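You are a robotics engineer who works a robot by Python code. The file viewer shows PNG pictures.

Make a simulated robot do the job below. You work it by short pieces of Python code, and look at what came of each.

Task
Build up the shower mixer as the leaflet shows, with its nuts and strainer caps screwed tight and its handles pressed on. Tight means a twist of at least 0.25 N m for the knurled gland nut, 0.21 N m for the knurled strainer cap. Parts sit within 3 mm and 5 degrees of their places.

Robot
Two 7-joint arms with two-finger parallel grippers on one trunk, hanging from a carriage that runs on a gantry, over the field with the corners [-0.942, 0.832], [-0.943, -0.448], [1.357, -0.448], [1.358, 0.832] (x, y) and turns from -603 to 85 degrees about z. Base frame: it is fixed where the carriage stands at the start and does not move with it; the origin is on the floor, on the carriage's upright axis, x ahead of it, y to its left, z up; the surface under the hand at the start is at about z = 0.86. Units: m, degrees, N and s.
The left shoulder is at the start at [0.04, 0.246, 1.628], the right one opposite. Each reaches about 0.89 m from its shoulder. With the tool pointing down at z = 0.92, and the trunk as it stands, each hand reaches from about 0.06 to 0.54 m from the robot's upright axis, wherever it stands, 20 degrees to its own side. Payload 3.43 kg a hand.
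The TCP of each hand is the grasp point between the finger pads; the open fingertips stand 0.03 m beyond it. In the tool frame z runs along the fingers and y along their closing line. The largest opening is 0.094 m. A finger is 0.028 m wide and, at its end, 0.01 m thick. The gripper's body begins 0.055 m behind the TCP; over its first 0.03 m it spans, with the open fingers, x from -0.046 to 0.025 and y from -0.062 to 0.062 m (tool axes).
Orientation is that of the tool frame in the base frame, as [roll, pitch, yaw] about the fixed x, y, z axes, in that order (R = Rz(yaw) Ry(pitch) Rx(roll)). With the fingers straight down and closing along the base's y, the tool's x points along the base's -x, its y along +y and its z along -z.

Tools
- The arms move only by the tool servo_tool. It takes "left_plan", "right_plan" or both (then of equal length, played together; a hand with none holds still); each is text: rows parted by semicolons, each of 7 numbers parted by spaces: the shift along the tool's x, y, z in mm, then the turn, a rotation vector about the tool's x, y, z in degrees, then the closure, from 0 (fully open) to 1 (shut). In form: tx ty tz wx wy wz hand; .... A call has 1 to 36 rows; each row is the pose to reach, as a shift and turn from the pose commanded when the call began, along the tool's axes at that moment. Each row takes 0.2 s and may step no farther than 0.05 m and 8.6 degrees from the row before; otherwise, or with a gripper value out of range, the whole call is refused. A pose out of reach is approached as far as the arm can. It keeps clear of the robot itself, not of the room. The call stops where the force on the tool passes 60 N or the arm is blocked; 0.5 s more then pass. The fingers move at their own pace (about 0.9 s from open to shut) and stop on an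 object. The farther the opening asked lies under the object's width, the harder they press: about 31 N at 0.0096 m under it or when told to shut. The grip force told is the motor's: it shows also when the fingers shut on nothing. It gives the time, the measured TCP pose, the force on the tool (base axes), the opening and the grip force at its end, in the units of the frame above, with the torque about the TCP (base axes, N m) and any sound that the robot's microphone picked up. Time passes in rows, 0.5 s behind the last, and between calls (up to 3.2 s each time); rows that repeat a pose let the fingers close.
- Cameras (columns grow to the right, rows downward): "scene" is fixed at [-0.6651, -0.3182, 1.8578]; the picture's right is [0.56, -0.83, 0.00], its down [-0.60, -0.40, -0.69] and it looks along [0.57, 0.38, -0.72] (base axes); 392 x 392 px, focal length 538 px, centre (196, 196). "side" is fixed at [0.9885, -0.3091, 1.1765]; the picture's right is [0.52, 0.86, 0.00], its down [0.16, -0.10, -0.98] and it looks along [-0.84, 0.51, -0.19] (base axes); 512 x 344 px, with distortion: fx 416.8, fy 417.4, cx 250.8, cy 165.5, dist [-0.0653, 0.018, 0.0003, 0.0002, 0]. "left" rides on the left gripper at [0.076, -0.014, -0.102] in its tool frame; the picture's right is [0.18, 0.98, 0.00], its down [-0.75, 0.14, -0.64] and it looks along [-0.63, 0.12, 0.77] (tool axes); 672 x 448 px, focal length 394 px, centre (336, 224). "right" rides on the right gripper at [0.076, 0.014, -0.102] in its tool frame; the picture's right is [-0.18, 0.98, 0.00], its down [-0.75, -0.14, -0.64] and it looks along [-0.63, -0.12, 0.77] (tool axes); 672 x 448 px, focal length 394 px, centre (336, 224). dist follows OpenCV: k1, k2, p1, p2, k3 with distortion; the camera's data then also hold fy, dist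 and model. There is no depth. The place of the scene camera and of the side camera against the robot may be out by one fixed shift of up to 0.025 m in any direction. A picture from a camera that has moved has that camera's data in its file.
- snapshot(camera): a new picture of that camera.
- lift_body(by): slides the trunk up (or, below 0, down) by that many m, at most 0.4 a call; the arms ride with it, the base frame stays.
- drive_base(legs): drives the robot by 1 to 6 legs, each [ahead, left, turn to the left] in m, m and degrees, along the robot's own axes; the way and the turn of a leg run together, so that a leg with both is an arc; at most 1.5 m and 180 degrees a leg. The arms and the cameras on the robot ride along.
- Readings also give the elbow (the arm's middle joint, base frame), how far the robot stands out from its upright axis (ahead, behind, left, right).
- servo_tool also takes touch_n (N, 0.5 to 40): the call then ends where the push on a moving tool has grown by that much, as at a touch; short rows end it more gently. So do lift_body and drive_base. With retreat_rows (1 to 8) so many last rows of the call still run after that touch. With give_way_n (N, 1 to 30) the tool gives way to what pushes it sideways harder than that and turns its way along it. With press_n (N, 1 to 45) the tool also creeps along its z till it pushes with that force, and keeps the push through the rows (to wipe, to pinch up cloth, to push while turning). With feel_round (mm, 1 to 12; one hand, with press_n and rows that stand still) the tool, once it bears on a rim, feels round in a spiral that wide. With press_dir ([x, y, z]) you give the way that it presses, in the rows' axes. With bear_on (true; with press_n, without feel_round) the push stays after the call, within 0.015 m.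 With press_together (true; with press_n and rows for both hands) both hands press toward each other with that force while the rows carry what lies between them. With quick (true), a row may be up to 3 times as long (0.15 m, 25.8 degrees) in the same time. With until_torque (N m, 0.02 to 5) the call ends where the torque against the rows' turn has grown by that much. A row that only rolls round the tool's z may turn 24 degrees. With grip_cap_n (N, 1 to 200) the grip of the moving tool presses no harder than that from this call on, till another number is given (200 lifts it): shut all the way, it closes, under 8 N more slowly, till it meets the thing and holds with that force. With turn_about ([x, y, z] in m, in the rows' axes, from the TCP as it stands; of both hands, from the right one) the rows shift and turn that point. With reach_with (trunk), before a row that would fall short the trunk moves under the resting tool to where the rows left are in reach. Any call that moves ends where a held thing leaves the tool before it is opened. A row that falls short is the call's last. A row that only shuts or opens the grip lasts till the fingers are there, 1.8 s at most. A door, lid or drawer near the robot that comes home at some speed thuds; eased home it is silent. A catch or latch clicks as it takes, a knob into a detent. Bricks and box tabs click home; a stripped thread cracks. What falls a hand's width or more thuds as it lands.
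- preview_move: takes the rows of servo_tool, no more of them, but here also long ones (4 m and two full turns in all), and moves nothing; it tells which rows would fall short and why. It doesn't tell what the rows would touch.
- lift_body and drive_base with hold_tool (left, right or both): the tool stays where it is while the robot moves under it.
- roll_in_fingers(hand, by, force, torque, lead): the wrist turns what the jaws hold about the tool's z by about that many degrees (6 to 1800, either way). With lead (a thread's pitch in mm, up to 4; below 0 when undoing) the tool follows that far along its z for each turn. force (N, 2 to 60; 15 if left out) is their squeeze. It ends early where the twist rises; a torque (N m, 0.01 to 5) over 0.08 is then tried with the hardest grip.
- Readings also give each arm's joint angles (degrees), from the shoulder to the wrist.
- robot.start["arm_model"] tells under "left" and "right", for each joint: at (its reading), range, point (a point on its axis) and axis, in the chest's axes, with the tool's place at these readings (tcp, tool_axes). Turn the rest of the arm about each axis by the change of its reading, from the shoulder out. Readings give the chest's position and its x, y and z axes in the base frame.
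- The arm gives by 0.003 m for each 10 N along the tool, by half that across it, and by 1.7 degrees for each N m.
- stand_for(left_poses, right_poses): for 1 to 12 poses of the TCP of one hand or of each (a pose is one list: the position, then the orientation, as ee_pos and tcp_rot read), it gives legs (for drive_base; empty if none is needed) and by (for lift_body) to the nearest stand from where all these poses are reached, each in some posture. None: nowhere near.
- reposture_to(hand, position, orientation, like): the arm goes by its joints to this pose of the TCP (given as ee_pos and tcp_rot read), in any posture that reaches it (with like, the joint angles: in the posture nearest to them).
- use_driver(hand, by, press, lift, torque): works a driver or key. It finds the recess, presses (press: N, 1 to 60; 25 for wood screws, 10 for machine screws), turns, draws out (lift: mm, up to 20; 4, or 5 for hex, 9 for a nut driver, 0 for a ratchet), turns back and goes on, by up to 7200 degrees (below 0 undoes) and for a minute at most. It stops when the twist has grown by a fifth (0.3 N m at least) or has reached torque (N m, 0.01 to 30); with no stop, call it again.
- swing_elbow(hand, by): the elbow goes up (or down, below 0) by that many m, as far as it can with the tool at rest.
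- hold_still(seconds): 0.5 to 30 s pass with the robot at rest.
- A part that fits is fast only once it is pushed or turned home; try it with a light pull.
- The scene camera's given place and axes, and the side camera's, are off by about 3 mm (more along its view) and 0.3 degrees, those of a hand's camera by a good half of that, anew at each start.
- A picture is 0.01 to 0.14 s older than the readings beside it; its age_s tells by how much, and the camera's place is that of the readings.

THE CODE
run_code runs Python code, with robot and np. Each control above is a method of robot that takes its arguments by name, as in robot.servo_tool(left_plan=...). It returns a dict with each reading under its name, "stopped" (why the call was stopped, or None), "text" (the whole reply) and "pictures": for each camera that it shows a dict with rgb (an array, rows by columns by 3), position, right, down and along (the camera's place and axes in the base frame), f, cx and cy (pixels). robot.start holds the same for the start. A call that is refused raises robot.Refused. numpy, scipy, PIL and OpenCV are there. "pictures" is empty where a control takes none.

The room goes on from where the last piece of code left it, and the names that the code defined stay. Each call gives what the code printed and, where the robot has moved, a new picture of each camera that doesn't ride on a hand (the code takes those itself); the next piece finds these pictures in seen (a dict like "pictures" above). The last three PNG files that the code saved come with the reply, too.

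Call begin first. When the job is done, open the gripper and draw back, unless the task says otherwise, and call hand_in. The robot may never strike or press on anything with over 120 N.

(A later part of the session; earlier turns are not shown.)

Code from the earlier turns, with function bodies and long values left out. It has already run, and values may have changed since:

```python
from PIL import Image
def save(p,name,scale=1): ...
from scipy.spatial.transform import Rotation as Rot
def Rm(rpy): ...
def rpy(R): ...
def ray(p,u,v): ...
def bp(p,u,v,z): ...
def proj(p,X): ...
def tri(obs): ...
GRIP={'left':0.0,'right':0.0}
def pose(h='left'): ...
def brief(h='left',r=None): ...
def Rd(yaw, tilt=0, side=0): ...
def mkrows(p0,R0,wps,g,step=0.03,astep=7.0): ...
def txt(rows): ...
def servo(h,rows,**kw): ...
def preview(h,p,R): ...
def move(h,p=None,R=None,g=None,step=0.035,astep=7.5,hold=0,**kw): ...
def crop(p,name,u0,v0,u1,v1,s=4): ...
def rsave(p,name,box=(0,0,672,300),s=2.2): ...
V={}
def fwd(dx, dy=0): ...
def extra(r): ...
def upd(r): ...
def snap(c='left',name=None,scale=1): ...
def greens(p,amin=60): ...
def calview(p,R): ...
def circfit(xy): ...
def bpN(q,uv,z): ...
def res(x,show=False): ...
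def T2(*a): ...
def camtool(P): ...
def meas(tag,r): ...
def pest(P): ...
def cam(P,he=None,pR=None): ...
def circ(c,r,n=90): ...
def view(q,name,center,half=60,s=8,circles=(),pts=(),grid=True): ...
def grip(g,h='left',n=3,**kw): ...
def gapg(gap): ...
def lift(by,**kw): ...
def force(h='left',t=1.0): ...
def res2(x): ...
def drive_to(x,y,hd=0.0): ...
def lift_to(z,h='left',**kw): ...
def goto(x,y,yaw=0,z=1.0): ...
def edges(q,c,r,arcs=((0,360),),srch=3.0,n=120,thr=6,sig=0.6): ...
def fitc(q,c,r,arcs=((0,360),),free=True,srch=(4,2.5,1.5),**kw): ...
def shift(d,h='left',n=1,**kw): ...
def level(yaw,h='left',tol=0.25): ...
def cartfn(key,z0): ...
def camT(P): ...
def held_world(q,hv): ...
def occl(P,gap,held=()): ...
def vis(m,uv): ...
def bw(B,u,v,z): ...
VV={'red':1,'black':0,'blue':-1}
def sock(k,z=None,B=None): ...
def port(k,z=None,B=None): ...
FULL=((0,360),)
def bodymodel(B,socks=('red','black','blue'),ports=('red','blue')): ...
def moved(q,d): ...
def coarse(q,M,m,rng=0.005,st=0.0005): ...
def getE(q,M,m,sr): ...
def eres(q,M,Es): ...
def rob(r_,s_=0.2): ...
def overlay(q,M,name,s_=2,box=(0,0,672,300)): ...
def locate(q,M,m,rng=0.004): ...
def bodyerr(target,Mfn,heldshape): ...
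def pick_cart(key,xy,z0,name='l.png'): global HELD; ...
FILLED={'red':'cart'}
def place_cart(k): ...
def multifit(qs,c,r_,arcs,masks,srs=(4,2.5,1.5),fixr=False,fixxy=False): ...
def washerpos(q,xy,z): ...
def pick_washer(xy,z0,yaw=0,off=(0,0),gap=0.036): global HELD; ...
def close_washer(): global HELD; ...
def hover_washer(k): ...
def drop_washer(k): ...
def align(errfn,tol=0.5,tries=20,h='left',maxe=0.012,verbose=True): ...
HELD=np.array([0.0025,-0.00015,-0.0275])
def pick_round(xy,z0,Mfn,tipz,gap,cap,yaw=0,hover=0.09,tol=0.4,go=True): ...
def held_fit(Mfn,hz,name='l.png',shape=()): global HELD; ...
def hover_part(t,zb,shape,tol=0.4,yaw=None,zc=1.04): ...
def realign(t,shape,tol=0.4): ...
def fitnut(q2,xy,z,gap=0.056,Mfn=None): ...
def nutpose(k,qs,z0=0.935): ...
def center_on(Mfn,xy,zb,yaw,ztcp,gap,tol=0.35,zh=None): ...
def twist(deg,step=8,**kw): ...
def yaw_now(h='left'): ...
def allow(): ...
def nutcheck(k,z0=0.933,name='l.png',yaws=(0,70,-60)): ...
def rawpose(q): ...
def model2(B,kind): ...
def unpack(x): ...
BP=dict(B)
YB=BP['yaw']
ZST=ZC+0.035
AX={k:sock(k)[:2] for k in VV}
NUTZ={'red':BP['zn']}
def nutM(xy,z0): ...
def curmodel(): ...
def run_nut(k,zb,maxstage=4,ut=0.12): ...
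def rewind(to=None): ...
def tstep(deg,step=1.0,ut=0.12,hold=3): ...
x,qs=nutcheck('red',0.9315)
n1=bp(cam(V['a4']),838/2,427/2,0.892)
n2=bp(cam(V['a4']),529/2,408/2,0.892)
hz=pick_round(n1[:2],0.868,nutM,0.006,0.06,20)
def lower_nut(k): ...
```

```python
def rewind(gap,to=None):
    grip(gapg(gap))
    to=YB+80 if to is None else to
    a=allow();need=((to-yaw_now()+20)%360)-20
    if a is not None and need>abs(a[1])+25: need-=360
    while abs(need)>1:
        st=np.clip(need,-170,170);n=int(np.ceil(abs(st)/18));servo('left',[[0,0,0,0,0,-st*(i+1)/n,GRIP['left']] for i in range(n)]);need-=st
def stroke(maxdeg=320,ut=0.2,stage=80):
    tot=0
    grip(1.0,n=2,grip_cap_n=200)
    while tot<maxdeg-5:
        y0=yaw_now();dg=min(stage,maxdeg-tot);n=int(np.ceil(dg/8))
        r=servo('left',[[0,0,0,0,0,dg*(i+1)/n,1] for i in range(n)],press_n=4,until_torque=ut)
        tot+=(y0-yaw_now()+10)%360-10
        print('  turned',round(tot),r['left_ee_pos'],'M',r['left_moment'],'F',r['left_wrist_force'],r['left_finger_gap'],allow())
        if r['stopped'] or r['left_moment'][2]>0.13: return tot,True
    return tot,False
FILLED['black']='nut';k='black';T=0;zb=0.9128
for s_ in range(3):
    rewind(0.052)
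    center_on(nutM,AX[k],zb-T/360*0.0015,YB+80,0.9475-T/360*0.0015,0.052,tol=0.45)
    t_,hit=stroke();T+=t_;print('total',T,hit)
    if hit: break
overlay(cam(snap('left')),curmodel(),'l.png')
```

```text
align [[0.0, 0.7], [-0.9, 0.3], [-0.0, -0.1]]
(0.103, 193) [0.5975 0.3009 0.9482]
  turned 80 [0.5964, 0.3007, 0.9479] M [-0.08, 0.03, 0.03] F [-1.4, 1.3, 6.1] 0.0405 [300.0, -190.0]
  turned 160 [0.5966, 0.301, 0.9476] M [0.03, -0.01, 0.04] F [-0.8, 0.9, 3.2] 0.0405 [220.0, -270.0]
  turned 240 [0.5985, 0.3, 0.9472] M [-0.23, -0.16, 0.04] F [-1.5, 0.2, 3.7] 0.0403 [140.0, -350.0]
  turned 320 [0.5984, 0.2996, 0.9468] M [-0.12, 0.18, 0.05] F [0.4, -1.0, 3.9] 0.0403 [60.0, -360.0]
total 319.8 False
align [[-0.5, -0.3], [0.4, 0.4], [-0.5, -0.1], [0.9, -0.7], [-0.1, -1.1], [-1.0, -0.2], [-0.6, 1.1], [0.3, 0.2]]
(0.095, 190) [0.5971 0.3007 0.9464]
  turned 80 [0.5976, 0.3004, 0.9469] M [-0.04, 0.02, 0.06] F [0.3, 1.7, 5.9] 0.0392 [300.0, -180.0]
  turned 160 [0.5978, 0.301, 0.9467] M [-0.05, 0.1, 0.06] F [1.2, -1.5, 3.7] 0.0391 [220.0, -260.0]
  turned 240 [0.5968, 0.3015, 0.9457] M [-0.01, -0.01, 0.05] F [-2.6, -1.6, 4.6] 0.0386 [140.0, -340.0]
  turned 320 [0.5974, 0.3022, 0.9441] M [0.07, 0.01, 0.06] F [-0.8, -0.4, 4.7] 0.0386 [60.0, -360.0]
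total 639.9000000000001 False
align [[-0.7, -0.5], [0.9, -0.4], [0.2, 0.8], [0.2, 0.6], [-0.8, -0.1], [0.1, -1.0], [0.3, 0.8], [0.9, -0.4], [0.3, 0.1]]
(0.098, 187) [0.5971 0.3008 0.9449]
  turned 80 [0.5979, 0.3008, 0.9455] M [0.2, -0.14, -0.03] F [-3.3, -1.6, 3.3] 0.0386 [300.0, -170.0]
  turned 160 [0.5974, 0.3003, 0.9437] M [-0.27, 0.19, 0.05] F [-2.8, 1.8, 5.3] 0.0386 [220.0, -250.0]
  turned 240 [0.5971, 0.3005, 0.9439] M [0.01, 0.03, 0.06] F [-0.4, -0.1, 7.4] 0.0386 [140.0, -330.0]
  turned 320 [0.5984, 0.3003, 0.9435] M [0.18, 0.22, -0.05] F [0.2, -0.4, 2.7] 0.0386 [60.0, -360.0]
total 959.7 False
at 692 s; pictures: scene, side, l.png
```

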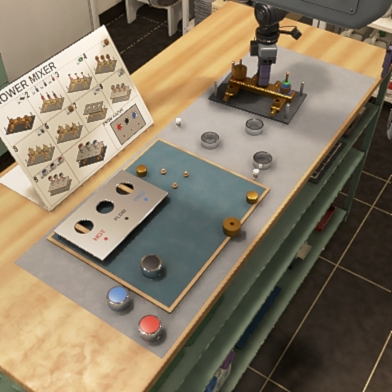

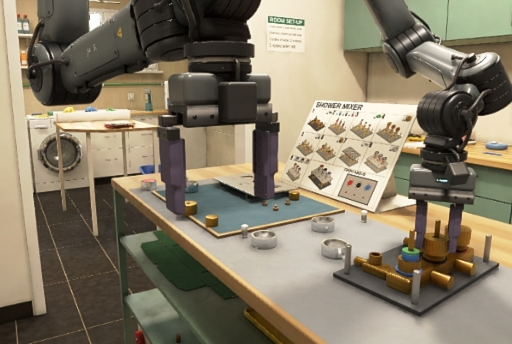

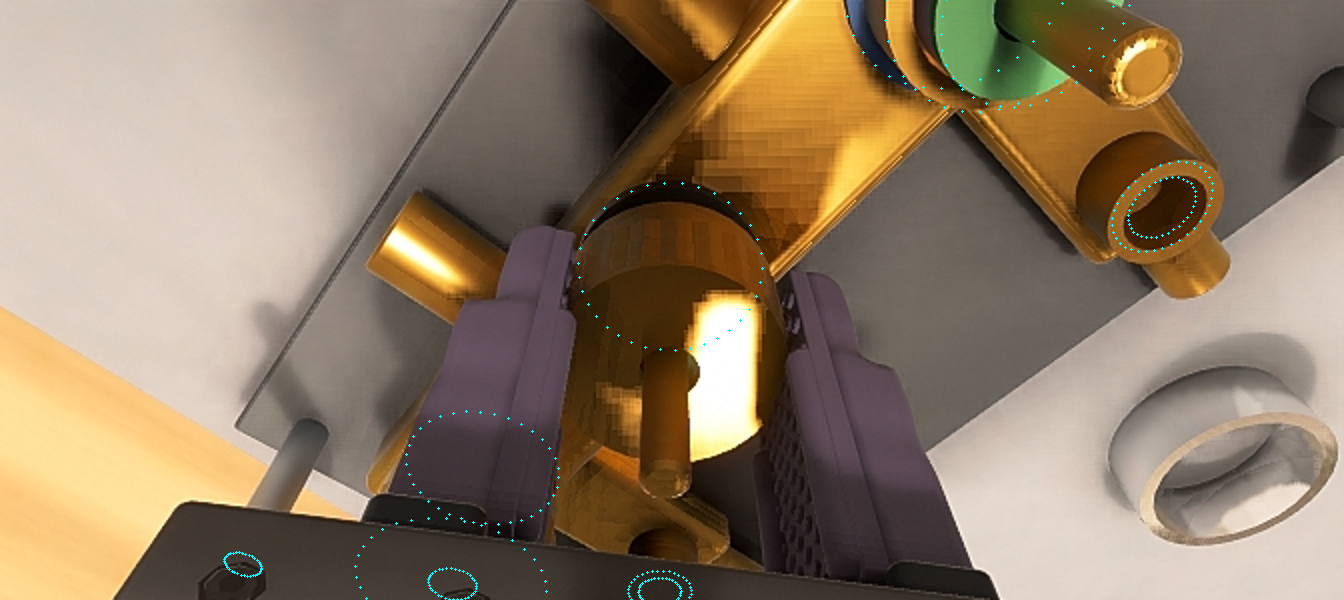

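```python
def tighten(target=0.32,stepdeg=6,nmax=36,ut=0.6):
    hist=[]
    for i in range(nmax):
        a=allow()
        if a is not None and a[0]<25: print('wrist end');return False
        r=tstep(stepdeg,step=1.5,ut=ut,hold=2);hist.append(r['left_moment'][2])
        if r['stopped']: return False
        if len(hist)>1 and hist[-1]>=target-0.01 and np.mean(hist[-2:])>=target-0.02: return True
    return False
y_=yaw_now();rewind(0.052,to=(y_+315+180)%360-180);yw=yaw_now();print(yw)
center_on(nutM,AX[k],0.9088,(y_+315+180)%360-180,0.9435,0.052,tol=0.45)
t_,hit=stroke(120,stage=40);T+=t_;print(T,hit)
print(tighten())
```

```text
81.3
align [[1.0, -0.5], [0.6, 0.3], [0.1, -0.0]]
(0.084, 187) [0.5973 0.3009 0.9441]
  turned 40 [0.5967, 0.3, 0.9439] M [0.02, -0.08, 0.07] F [-2.8, -0.7, 5.7] 0.0385 [330.0, -140.0]
  turned 80 [0.5966, 0.3003, 0.9438] M [0.53, -0.06, 0.15] F [-0.5, -0.4, 4.3] 0.0385 [290.0, -180.0]
1039.4 True
   yaw -4.9 M [0.45, -0.05, 0.14] F [-3.3, -0.1, 5.9] gap 0.0385 31.2 
   yaw -10.9 M [0.57, -0.02, 0.07] F [-0.2, -0.4, 3.6] gap 0.0385 31.1 
   yaw -16.8 M [-0.49, 0.1, -0.03] F [0.4, 1.5, 3.8] gap 0.0385 31.2 
   yaw -22.5 M [-0.35, 0.14, 0.2] F [-1.1, 2.7, 2.2] gap 0.0385 31.2 
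   yaw -28.7 M [0.49, -0.18, 0.11] F [-1.4, -0.8, 2.8] gap 0.0385 30.6 
   yaw -34.4 M [0.05, -0.2, -0.06] F [-2.6, 2.7, 5.4] gap 0.0385 31.5 
   yaw -40.7 M [0.17, -0.28, -0.09] F [-2.9, 3.3, 5.3] gap 0.0385 31.1 
   yaw -46.6 M [0.29, 0.1, 0.28] F [2.5, 1.8, -0.9] gap 0.0385 30.9 
   yaw -52.3 M [0.23, -0.53, 0.18] F [-3.4, 0.8, 1.7] gap 0.0385 30.9 
   yaw -58.6 M [0.1, 0.43, 0.24] F [-0.5, 0.9, 1.9] gap 0.0385 31.0 
   yaw -64.5 M [-0.16, 0.51, 0.2] F [-0.2, 3.0, 1.0] gap 0.0385 31.0 
   yaw -70.2 M [-0.02, 0.44, 0.2] F [-2.2, 2.6, 4.8] gap 0.0385 31.6 
   yaw -76.2 M [0.17, -0.08, 0.43] F [1.3, -2.1, 0.6] gap 0.0385 30.8 
True
at 725 s; pictures: scene, side
```

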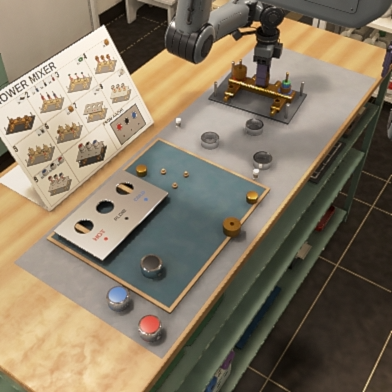

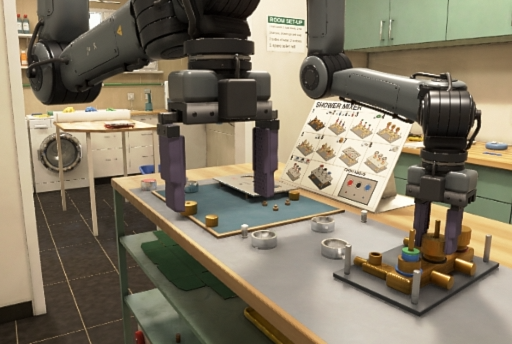

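```python
print(force())
for i in range(4): r=tstep(1.5,step=0.5,ut=0.6,hold=2)
```

```text
(array([-1.2,  0.1, -0.3]), array([-0.04, -0.6 ,  0.1 ]))
   yaw -78.0 M [0.0, -0.61, 0.15] F [-3.5, 3.4, -0.2] gap 0.0385 30.7 
   yaw -79.5 M [0.19, -0.4, 0.27] F [-2.8, 2.8, 2.2] gap 0.0385 30.7 
   yaw -80.7 M [-0.17, -0.32, 0.2] F [-5.5, 6.8, 3.6] gap 0.0385 31.4 
   yaw -82.4 M [-0.08, -0.51, 0.14] F [-4.3, 3.9, 2.8] gap 0.0385 30.2
at 732 s; pictures: scene, side
```

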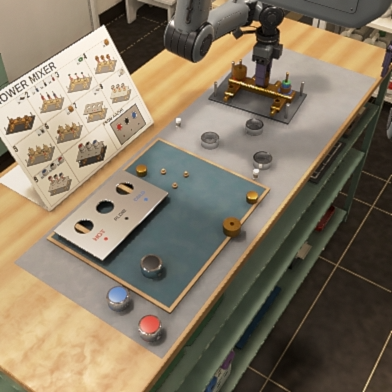

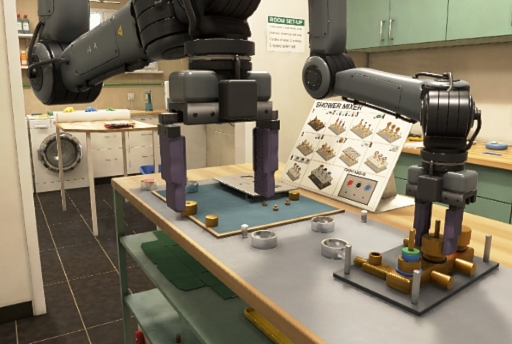

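```python
y_=yaw_now();yt=y_+90
rewind(0.052,to=yt)
center_on(nutM,AX[k],0.9082,yt,0.9435,0.052,tol=0.45)
y0=yaw_now()
r=upd(robot.roll_in_fingers(hand='left',by=90,force=31,torque=0.33,lead=1.5));brief();print(y0,yaw_now());print({k_:v for k_,v in r.items() if not k_.startswith(('left','right','text','pict'))})
```

```text
align [[-0.5, 0.7], [-0.3, 0.7], [-0.4, 0.7], [0.1, -0.2]]
(0.093, 181) [0.5973 0.3011 0.9447]
  >> fingers rolled: 0.0 | strokes: 2 | stopped: the twist at the wrist rose to the torque asked for
t 749.4 left [0.5974, 0.3013, 0.9444] [-180.0, 0.2, -172.8] F [0.5, 0.8, 0.1] M [0.0, 0.03, 0.02] gap 0.0585 gf 0.0 stop the twist at the wrist rose to the torque asked for {}
7.499999999999998 7.199999999999994
{'stopped': 'the twist at the wrist rose to the torque asked for', 'time': 749.4, 'trunk travel left (down, up)': [-0.685, 0.096], 'robot x, y, heading': [0.2754, 0.0548, 0.5], 'stands out': [0.378, 0.094, 0.306, 0.317], 'chest position': [0.2751, 0.0594, 1.5322], 'chest axes': [[0.9999, 0.0105, 0.0], [-0.0105, 0.9999, 0.0], [0.0, 0.0, 1.0]], 'fingers rolled': 0.0, 'strokes': 2}
at 749 s; pictures: scene, side
```

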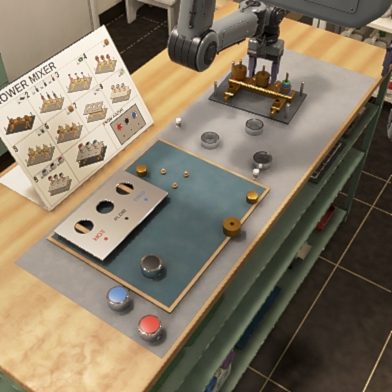

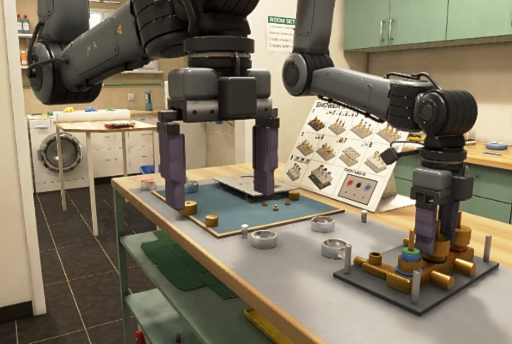

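```python
grip(1.0,n=2,grip_cap_n=200);brief()
for i in range(3): r=tstep(2.5,step=1.25,ut=0.7,hold=2)
rewind(0.052,to=YB)
x,qs=nutcheck('black',0.932)
NUTZ['black']=x[2];FILLED['black']='tight'
```

```text
t 750.4 left [0.5974, 0.3013, 0.9445] [-180.0, 0.2, -172.8] F [-0.7, 1.8, 0.0] M [-0.45, -0.09, -0.22] gap 0.0384 gf 31.0 stop None {}
   yaw 4.9 M [-0.38, 0.02, -0.08] F [0.9, 0.3, 1.2] gap 0.0384 31.0 
   yaw 2.4 M [0.6, -0.07, 0.3] F [2.4, -0.9, -0.8] gap 0.0384 31.1 
   yaw -0.2 M [-0.6, 0.12, 0.23] F [0.3, 1.1, 0.6] gap 0.0384 30.9 
(0.086, 389) [-0.4683 -0.0805  0.3019]
(0.07, 221) [-0.1578 -0.2399 -0.1011]
(0.093, 219) [-0.3258  0.4859 -0.6587]
nut [0.5975 0.3009 0.9321 0.0209] 393 [0.5974 0.3009 0.9162]
at 765 s; pictures: scene, side, l.png
```

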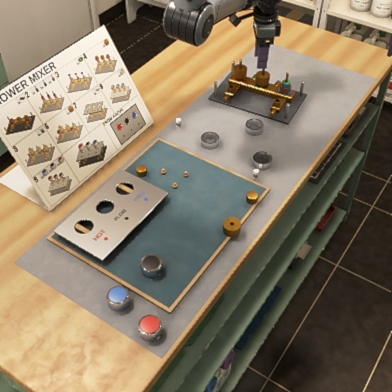

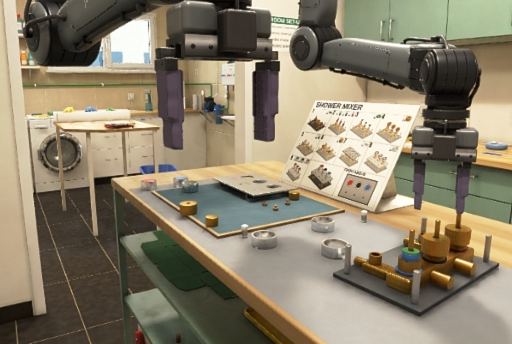

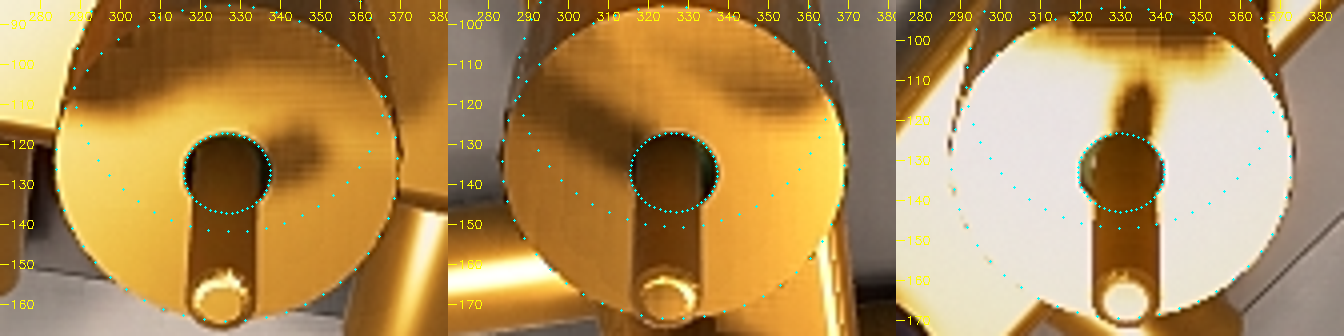

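```python
hz=pick_round(n2[:2]-[0.001,0],0.869,nutM,0.006,0.06,20);print(hz)
held_fit(nutM,hz,'l3.png')
if np.linalg.norm(HELD[:2])<0.002:
    q2=hover_part(AX['blue'],ZST+0.003,(0.021,0.024),tol=0.35,zc=1.045)
    zb=lower_nut('blue')
```

```text
found [0.0706 0.0871]
align [[-0.0, -1.2], [0.1, 0.4]]
(0.058, 221) [ 0.7147  0.4645 -0.2115]
t 782.3 left [0.0696, 0.0863, 0.9064] [179.8, -0.2, -179.7] F [-0.5, -0.3, 0.3] M [0.0, 0.01, 0.01] gap 0.0397 gf 18.3 stop None {}
t 783.4 left [0.07, 0.0864, 0.9367] [179.8, -0.2, -179.7] F [0.4, -0.1, -0.9] M [0.02, 0.03, 0.05] gap 0.0397 gf 18.4 stop None {}
-0.03732556550577559
held [  0.0089  -0.154  -36.8089] (0.067, 139) [0.0063 0.0036 0.    ]
align [[-0.2, -0.8], [1.0, 0.1], [-0.6, 0.3], [0.1, -0.4]]
[ 0.0489 -0.0271  0.0755] (0.08, 555) [0.6054 0.227  0.9672] [0.6055 0.2266]
t 795.4 left [0.6054, 0.2266, 0.9724] [180.0, 0.0, -173.9] F [-0.8, -0.1, -1.9] M [0.02, -0.04, 0.0] gap 0.0397 gf 18.1 stop None {}
[0.6053 0.226  0.9353]
  >> stopped: the force on the tool changed by as much as was asked; the commanded pose is now the measured one
t 797.3 left [0.6051, 0.2278, 0.9539] [180.0, 0.0, -173.9] F [-0.4, -1.3, -0.5] M [-0.04, 0.03, -0.01] gap 0.0396 gf 17.9 stop the force on the tool changed by as much as was asked; the commanded pose is now the measured one {}
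[0.6048 0.2274 0.9174]
at 797 s; pictures: scene, side, l3.png, l.png
```

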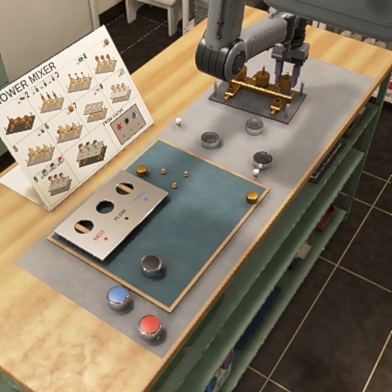

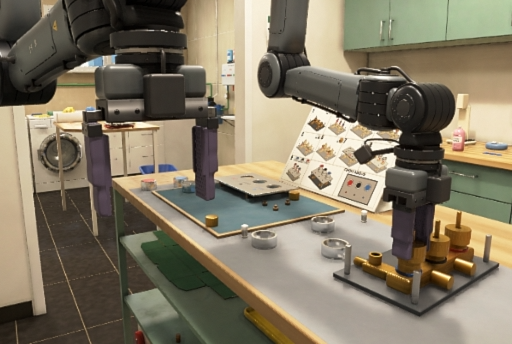

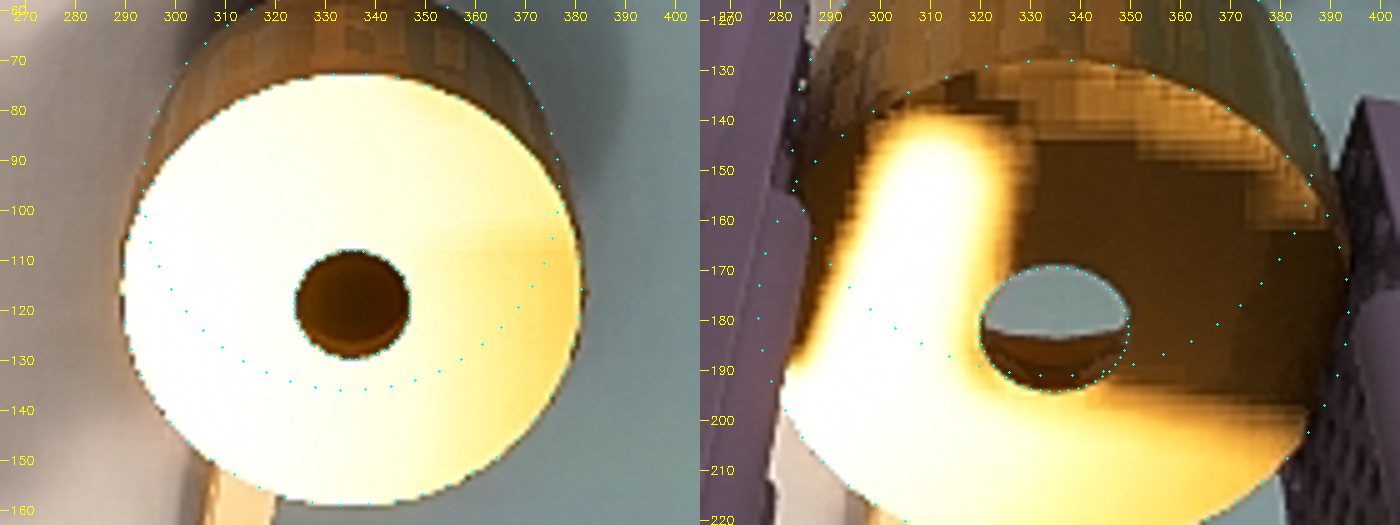

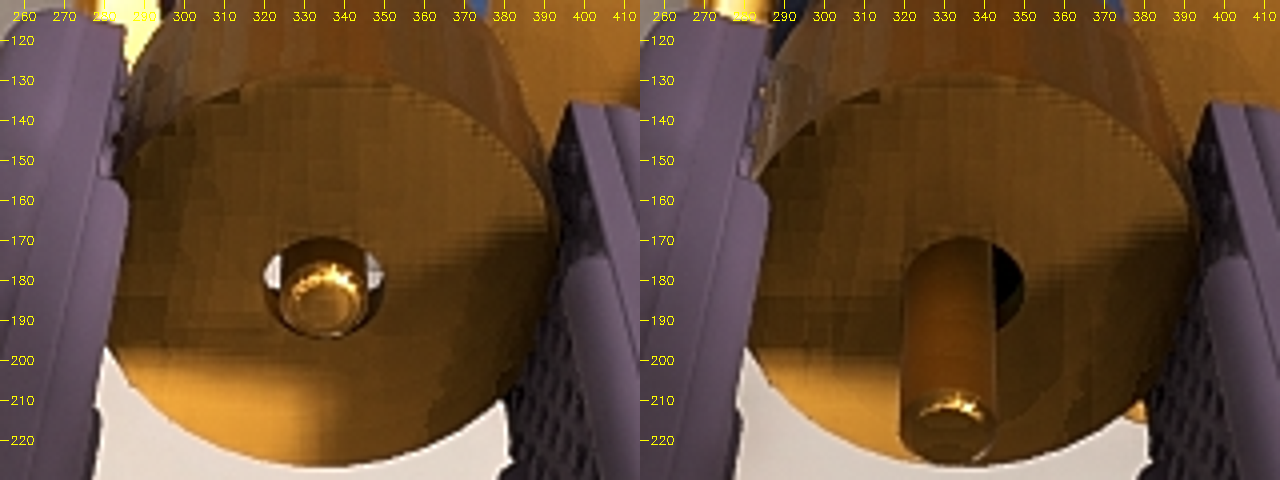

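```python
lift(0.002)
q2=realign(AX['blue'],(0.021,0.024),0.3)
im1=view(q2,None,held_world(q2,HELD)+[0,0,0.016],half=80,s=4)
r=lift(-0.010,touch_n=3);brief()
q=cam(snap('left'));print(held_world(q,HELD));im2=view(q,None,held_world(q,HELD)+[0,0,0.016],half=80,s=4)
Image.fromarray(np.hstack([im1,im2])).save('l.png')
```

```text
align [[0.2, -1.3], [-0.3, 0.3], [-0.3, 0.3], [-0.4, 0.3], [-0.2, 0.3], [0.5, -0.7], [1.4, 0.2], [1.3, 0.0], [-0.0, -0.4], [-0.4, 0.2], [-0.3, 0.2]]
[0.326  0.1137 0.1316] (0.055, 303) [0.6058 0.2264 0.9186] [0.6055 0.2266]
  >> stopped: the force on the tool changed by as much as was asked; the commanded pose is now the measured one
t 804.5 left [0.6052, 0.2255, 0.9508] [180.0, 0.0, -173.8] F [2.4, 2.6, -10.6] M [-0.04, 0.0, 0.03] gap 0.0388 gf 14.6 stop the force on the tool changed by as much as was asked; the commanded pose is now the measured one {}
[0.6051 0.2256 0.9137]
at 805 s; pictures: scene, side, l.png
```

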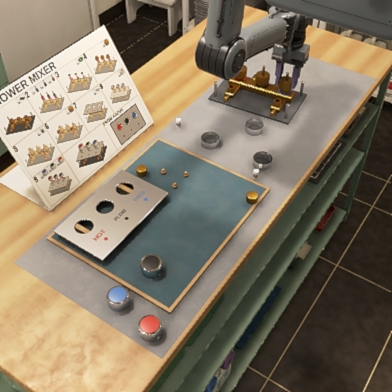

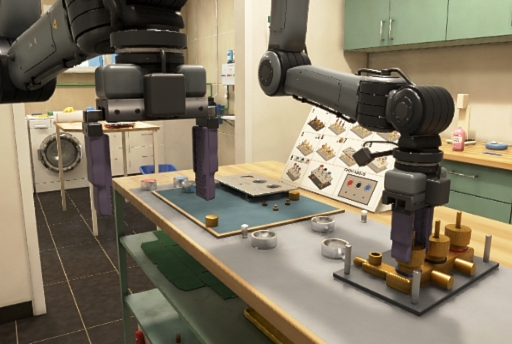

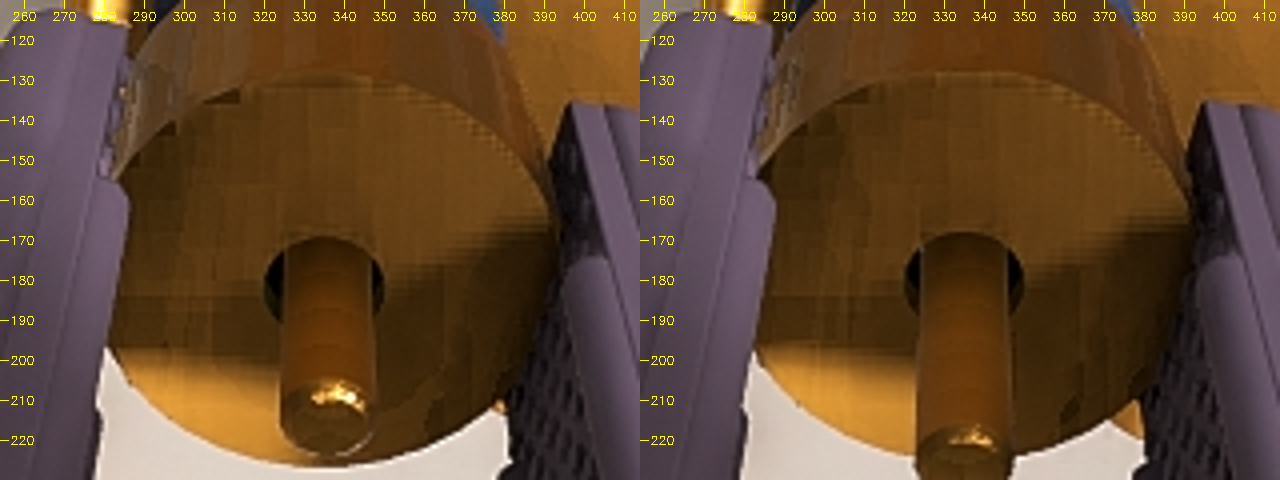

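```python
FILLED['blue']='nut';k='blue';T=0;zb=0.9128
for s_ in range(3):
    rewind(0.052)
    center_on(nutM,AX[k],zb-T/360*0.0015,YB+80,0.9475-T/360*0.0015,0.052,tol=0.45)
    t_,hit=stroke(315);T+=t_;print('total',T,hit)
    if hit: break
overlay(cam(snap('left')),curmodel(),'l.png')
```

```text
align [[-0.8, 0.2], [-0.8, 0.2], [-0.9, 0.2], [0.9, -0.2], [0.7, -0.1], [-0.0, 1.0], [-0.0, 0.9], [-0.2, -0.7], [-0.3, -0.4]]
(0.092, 190) [0.6058 0.227  0.9476]
  turned 80 [0.6058, 0.2259, 0.9467] M [0.01, -0.03, 0.11] F [-3.1, 1.4, 6.1] 0.0403 [290.0, -170.0]
  turned 160 [0.6043, 0.2267, 0.9465] M [-0.06, -0.03, 0.01] F [-2.2, 1.9, 3.2] 0.0403 [210.0, -250.0]
  turned 240 [0.6048, 0.2266, 0.9461] M [0.02, 0.01, 0.06] F [-1.3, 0.5, 3.2] 0.0403 [130.0, -330.0]
  turned 315 [0.606, 0.2261, 0.946] M [-0.02, -0.01, 0.05] F [-1.1, -1.2, 3.1] 0.0403 [60.0, -360.0]
total 315.0 False
align [[0.1, 0.1]]
(0.088, 178) [0.6054 0.2265 0.9466]
  turned 80 [0.6057, 0.2258, 0.9462] M [0.02, 0.01, 0.04] F [-2.1, -0.3, 5.5] 0.0405 [290.0, -160.0]
  turned 160 [0.6047, 0.226, 0.9463] M [0.06, -0.31, 0.02] F [1.0, -1.2, 2.0] 0.0403 [210.0, -240.0]
  turned 240 [0.605, 0.2259, 0.9459] M [-0.27, -0.01, 0.03] F [-0.6, 0.9, 4.1] 0.0403 [130.0, -320.0]
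  turned 315 [0.6058, 0.226, 0.9452] M [-0.01, 0.11, 0.03] F [-1.3, -1.3, 2.2] 0.0403 [60.0, -360.0]
total 630.4000000000001 False
align [[0.2, -0.8], [0.3, -0.8], [0.6, 0.7], [0.6, 0.5], [-0.2, -0.0]]
(0.089, 184) [0.6057 0.2266 0.9442]
  turned 80 [0.6042, 0.2264, 0.9435] M [-0.22, -0.03, 0.04] F [-3.1, 1.7, 2.8] 0.0405 [300.0, -160.0]
  turned 160 [0.6056, 0.2265, 0.9434] M [0.0, -0.1, 0.01] F [-0.6, 2.9, 2.0] 0.0404 [220.0, -230.0]
  turned 240 [0.605, 0.2258, 0.9415] M [0.0, -0.01, 0.07] F [-0.6, 3.1, 3.3] 0.0404 [140.0, -320.0]
  turned 315 [0.6058, 0.2249, 0.9431] M [0.07, 0.11, 0.03] F [0.2, 0.2, 2.5] 0.0404 [60.0, -360.0]
total 945.5000000000001 False
at 864 s; pictures: scene, side, l.png
```

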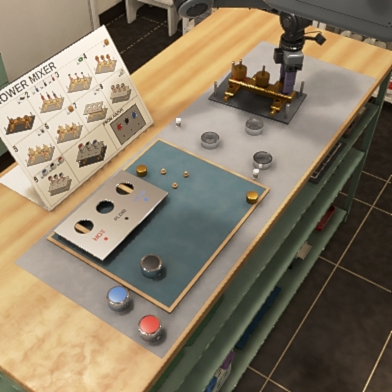

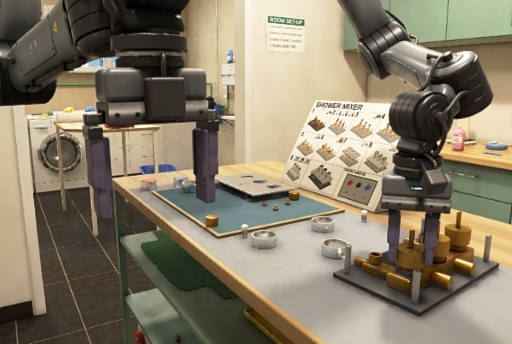

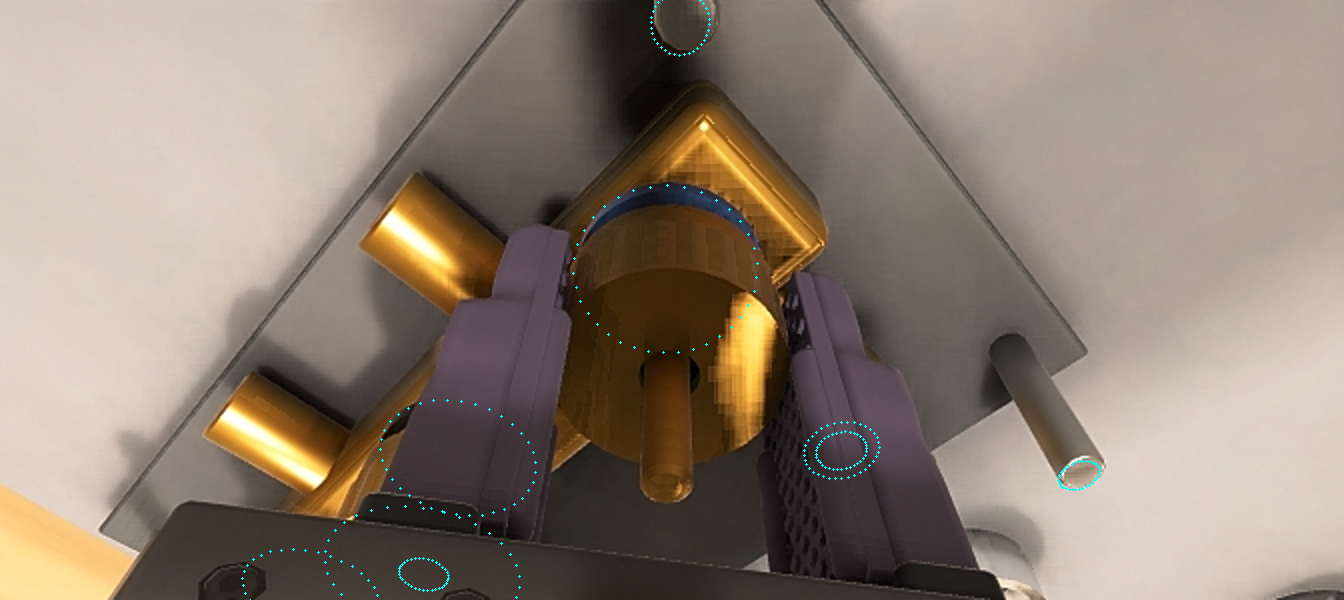

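```python
y_=yaw_now();yt=(y_+315+180)%360-180;rewind(0.052,to=yt-45);print(yaw_now())
center_on(nutM,AX[k],0.9088,yt-45,0.9435,0.052,tol=0.45)
r=upd(robot.roll_in_fingers(hand='left',by=360,force=31,torque=0.33,lead=1.5));brief();print(yaw_now())
grip(1.0,n=2,grip_cap_n=200);brief()
for i in range(4): r=tstep(2.5,step=1.25,ut=0.7,hold=2)
```

```text
41.1
align [[-0.3, 0.7], [0.5, -0.4], [-0.2, 0.8], [0.1, -0.1]]
(0.088, 179) [0.6054 0.2267 0.9435]
  >> fingers rolled: 126.0 | strokes: 3 | stopped: the twist at the wrist rose to the torque asked for
t 889.5 left [0.6052, 0.2265, 0.9416] [-179.9, 0.0, 116.3] F [-0.3, 0.6, 0.4] M [-0.02, 0.01, 0.02] gap 0.0608 gf 0.1 stop the twist at the wrist rose to the torque asked for {}
-63.70000000000001
t 890.7 left [0.6052, 0.2264, 0.9417] [-179.9, 0.1, 116.4] F [1.2, -0.4, -0.1] M [0.16, 0.02, 0.19] gap 0.0387 gf 31.0 stop None {}
   yaw -66.1 M [0.27, -0.21, 0.23] F [1.0, -1.8, -0.2] gap 0.0387 31.1 
   yaw -68.3 M [-0.1, 0.56, 0.22] F [0.4, 0.6, 1.8] gap 0.0387 30.8 
   yaw -71.0 M [0.25, 0.26, 0.31] F [2.8, -1.5, 0.1] gap 0.0387 30.7 
   yaw -73.2 M [-0.16, 0.36, 0.27] F [-2.8, 3.8, 2.1] gap 0.0387 30.9
at 895 s; pictures: scene, side
```

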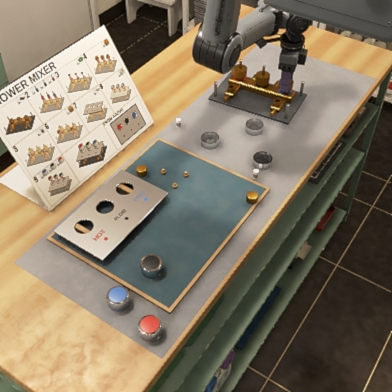

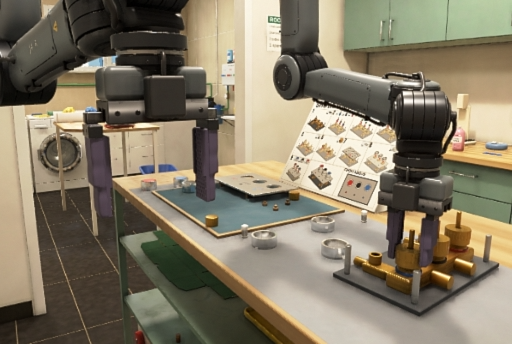

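```python
y_=yaw_now();rewind(0.052,to=y_+90)
center_on(nutM,AX[k],0.9082,y_+90,0.9435,0.052,tol=0.45)
r=upd(robot.roll_in_fingers(hand='left',by=90,force=31,torque=0.40,lead=1.5));GRIP['left']=gapg(r['left_finger_gap']);brief();print(yaw_now())
for k in('black','red'):
    lift_to(1.005);yw={'black':YB-6,'red':YB-21}[k]
    move('left',[*AX[k],1.005],Rd(yw),hold=1)
    center_on(nutM,AX[k],0.9082,yw,0.9435,0.054,tol=0.45,zh=1.005)
    grip(1.0,n=2,grip_cap_n=200);brief()
    r=upd(robot.roll_in_fingers(hand='left',by=90,force=31,torque=0.40,lead=1.5));GRIP['left']=gapg(r['left_finger_gap']);brief();print(k,yaw_now())
lift_to(1.005)
```

```text
align [[0.1, -0.5], [0.1, -0.5], [0.2, -0.5], [-0.5, 1.0], [0.0, 0.1]]
(0.079, 186) [0.6055 0.2265 0.9444]
  >> fingers rolled: 1.0 | strokes: 2 | stopped: the twist at the wrist rose to the torque asked for
t 912.3 left [0.605, 0.2262, 0.9447] [-180.0, 0.1, -168.7] F [0.7, 0.0, 0.6] M [-0.02, 0.02, 0.02] gap 0.0583 gf 0.1 stop the twist at the wrist rose to the torque asked for {}
11.300000000000017
align [[-0.2, -0.8], [0.2, 0.1]]
(0.096, 183) [0.5972 0.3008 0.944 ]
t 925.9 left [0.5974, 0.3015, 0.9451] [-179.6, 0.0, -179.9] F [1.1, -1.5, -0.6] M [0.65, 0.06, 0.16] gap 0.0384 gf 30.4 stop None {}
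  >> fingers rolled: 1.0 | strokes: 2 | stopped: the twist at the wrist rose to the torque asked for
t 936.4 left [0.5972, 0.3015, 0.9449] [-179.8, 0.3, 176.7] F [1.0, -0.4, -0.1] M [0.02, -0.03, -0.01] gap 0.0585 gf 0.0 stop the twist at the wrist rose to the torque asked for {}
black -3.3000000000000056
align [[0.1, 1.0], [0.5, 0.1], [0.6, 0.2], [-1.0, -0.2], [-0.2, 0.3]]
(0.093, 169) [0.5895 0.3749 0.9445]
t 948.3 left [0.5893, 0.3755, 0.9448] [-179.9, 0.1, 165.0] F [-2.0, 1.1, 1.8] M [-0.51, 0.08, -0.09] gap 0.0384 gf 30.9 stop None {}
  >> fingers rolled: 1.0 | strokes: 2 | stopped: the twist at the wrist rose to the torque asked for
t 958.8 left [0.5894, 0.3754, 0.9447] [179.9, -0.1, 162.0] F [-0.3, -0.1, 0.5] M [0.0, 0.0, -0.01] gap 0.0586 gf 0.1 stop the twist at the wrist rose to the torque asked for {}
red -18.000000000000004
at 960 s; pictures: scene, side
```

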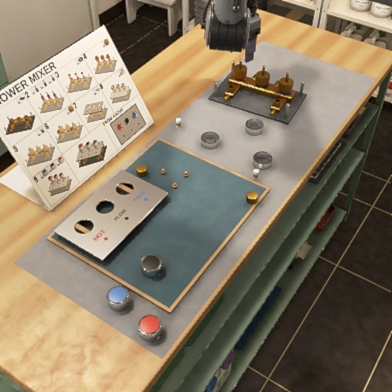

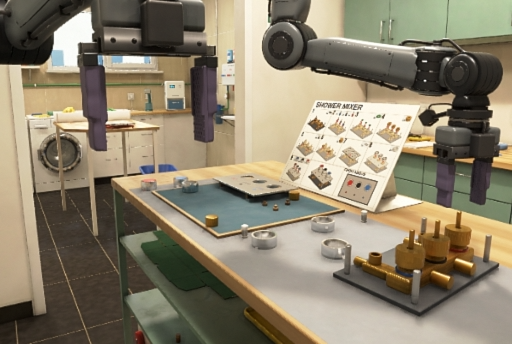

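```python
NUTZ['blue']=0.9321;FILLED['blue']='tight';FILLED['pred']='x';FILLED['pblue']='x'
grip(gapg(0.07))
PV={}
for k in('red','blue'):
    c=port(k);PV[k]=[]
    goto(c[0],c[1],YB,1.01)
    for yw,back in((0,0.02),(70,0.015),(-70,0.015)):
        a=np.radians(YB+yw);move('left',[c[0]-back*np.cos(a),c[1]-back*np.sin(a),1.0],Rd(YB+yw),hold=1);P=snap('left');q2=locate(cam(P),curmodel(),occl(P,0.07));PV[k].append(q2);print(q2['fit'],q2['d'][:3]*1000)
    move('left',None,Rd(YB))
del FILLED['pred'],FILLED['pblue']
Image.fromarray(np.vstack([np.hstack([view(q,None,port(k),half=32,s=7,circles=[(port(k),BP['pi']),(port(k),BP['po'])]) for q in PV[k]]) for k in PV])).save('l.png')
```

```text
(0.085, 371) [0.0161 0.2571 0.1565]
(0.065, 140) [ 1.2283 -0.5078 -0.0116]
(0.087, 236) [ 0.8648 -0.3088 -0.7363]
(0.088, 307) [ 0.1205  0.1448 -0.1204]
(0.082, 206) [ 0.3042  0.6857 -0.6146]
(0.065, 291) [0.539  0.7321 0.5154]
at 987 s; pictures: scene, side, l.png
```

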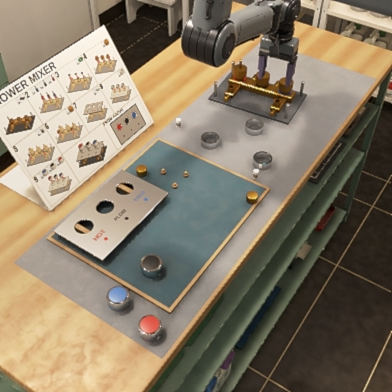

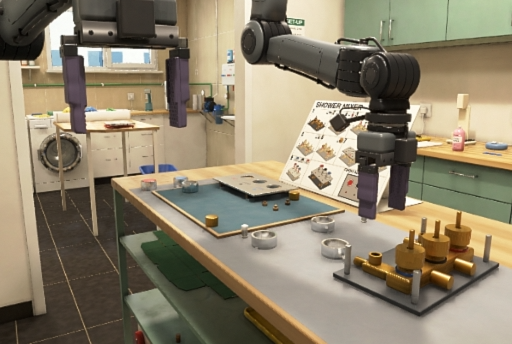

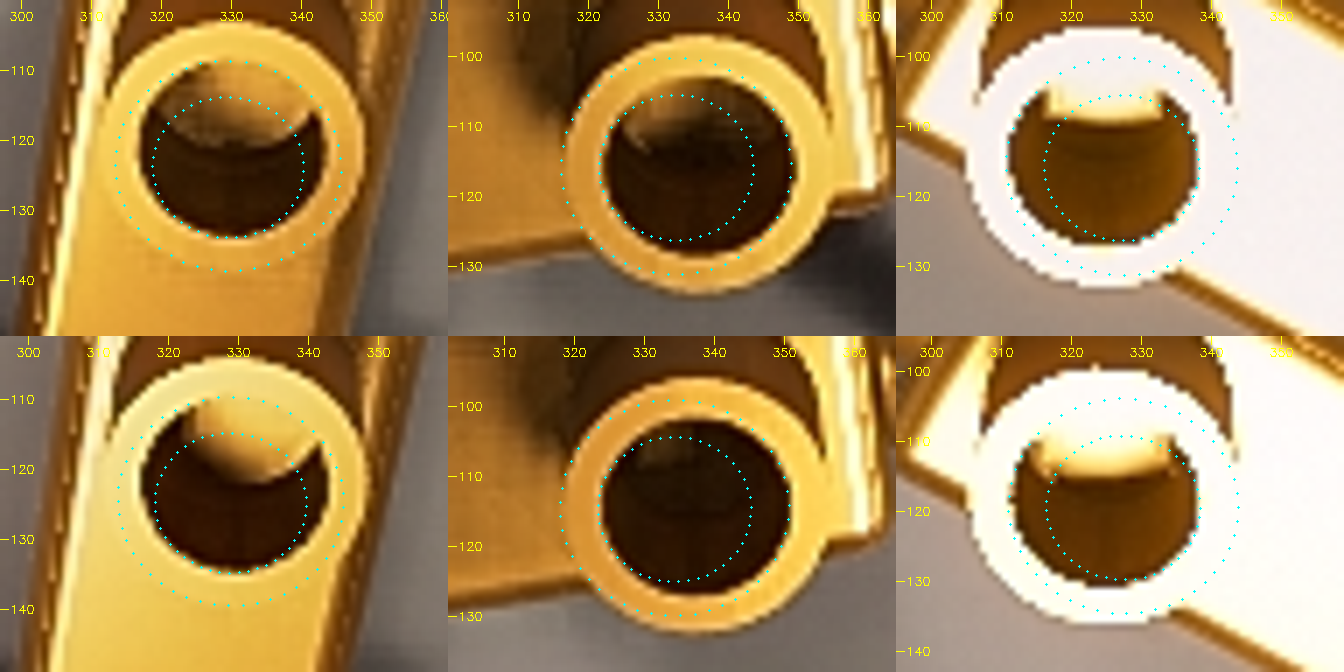

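```python
m7=occl(PV['red'][0],0.07);PP={}
for k in PV:
    c=bw(BP,BP['pu']-0.0016,VV[k]*BP['pitch'],0.902)
    a,n=multifit(PV[k],c,0.0074,FULL,[m7]*3,srs=(2,1.5,1.5));b,n2=multifit(PV[k],c,0.0105,FULL,[m7]*3,srs=(2,1.5,1.5))
    print(k,a,n,b,n2,(a[:2]-sock(k)[:2])@Rot.from_euler('z',YB,degrees=True).as_matrix()[:2,:2]*1000);PP[k]=(a,b)
BP['pi']=np.mean([PP[k][0][3] for k in PP]);BP['po']=np.mean([PP[k][1][3] for k in PP]);BP['zp']=np.mean([PP[k][j][2] for k in PP for j in(0,1)])
BP['pu']=np.mean([((PP[k][j][:2]-sock(k)[:2])@Rot.from_euler('z',YB,degrees=True).as_matrix()[:2,:2])[0] for k in PP for j in(0,1)]);print(BP['pu'],BP['zp'],BP['pi'],BP['po'])
Image.fromarray(np.vstack([np.hstack([view(q,None,port(k),half=32,s=7,circles=[(port(k),BP['pi']),(port(k),BP['po'])]) for q in PV[k]]) for k in PV])).save('l.png')
lift_to(1.02);goto(0.2649,0.1323,0,1.02);level(0);grip(gapg(0.03));lift_to(0.935)
P=snap('left');q=cam(P);V['st1']=P
view(q,'l2.png',[0.2649,0.1323,0.872],half=50,s=10,circles=[([0.2649,0.1323,0.884],0.0065),([0.2649,0.1323,0.86],0.0065)])
crop(snap('side'),'d.png',220,190,280,250,10)
```

```text
red [0.5279 0.3686 0.9023 0.0074] 146 [0.5279 0.3685 0.9024 0.0105] 192 [-61.8234   0.0545]
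blue [0.5441 0.22   0.9022 0.0074] 145 [0.544  0.2199 0.9023 0.0105] 178 [-61.7595   0.0294]
-0.06182360019208161 0.9022772864917721 0.0073795656699995535 0.010518013434716393
at 994 s; pictures: scene, side, l.png, l2.png, d.png
```

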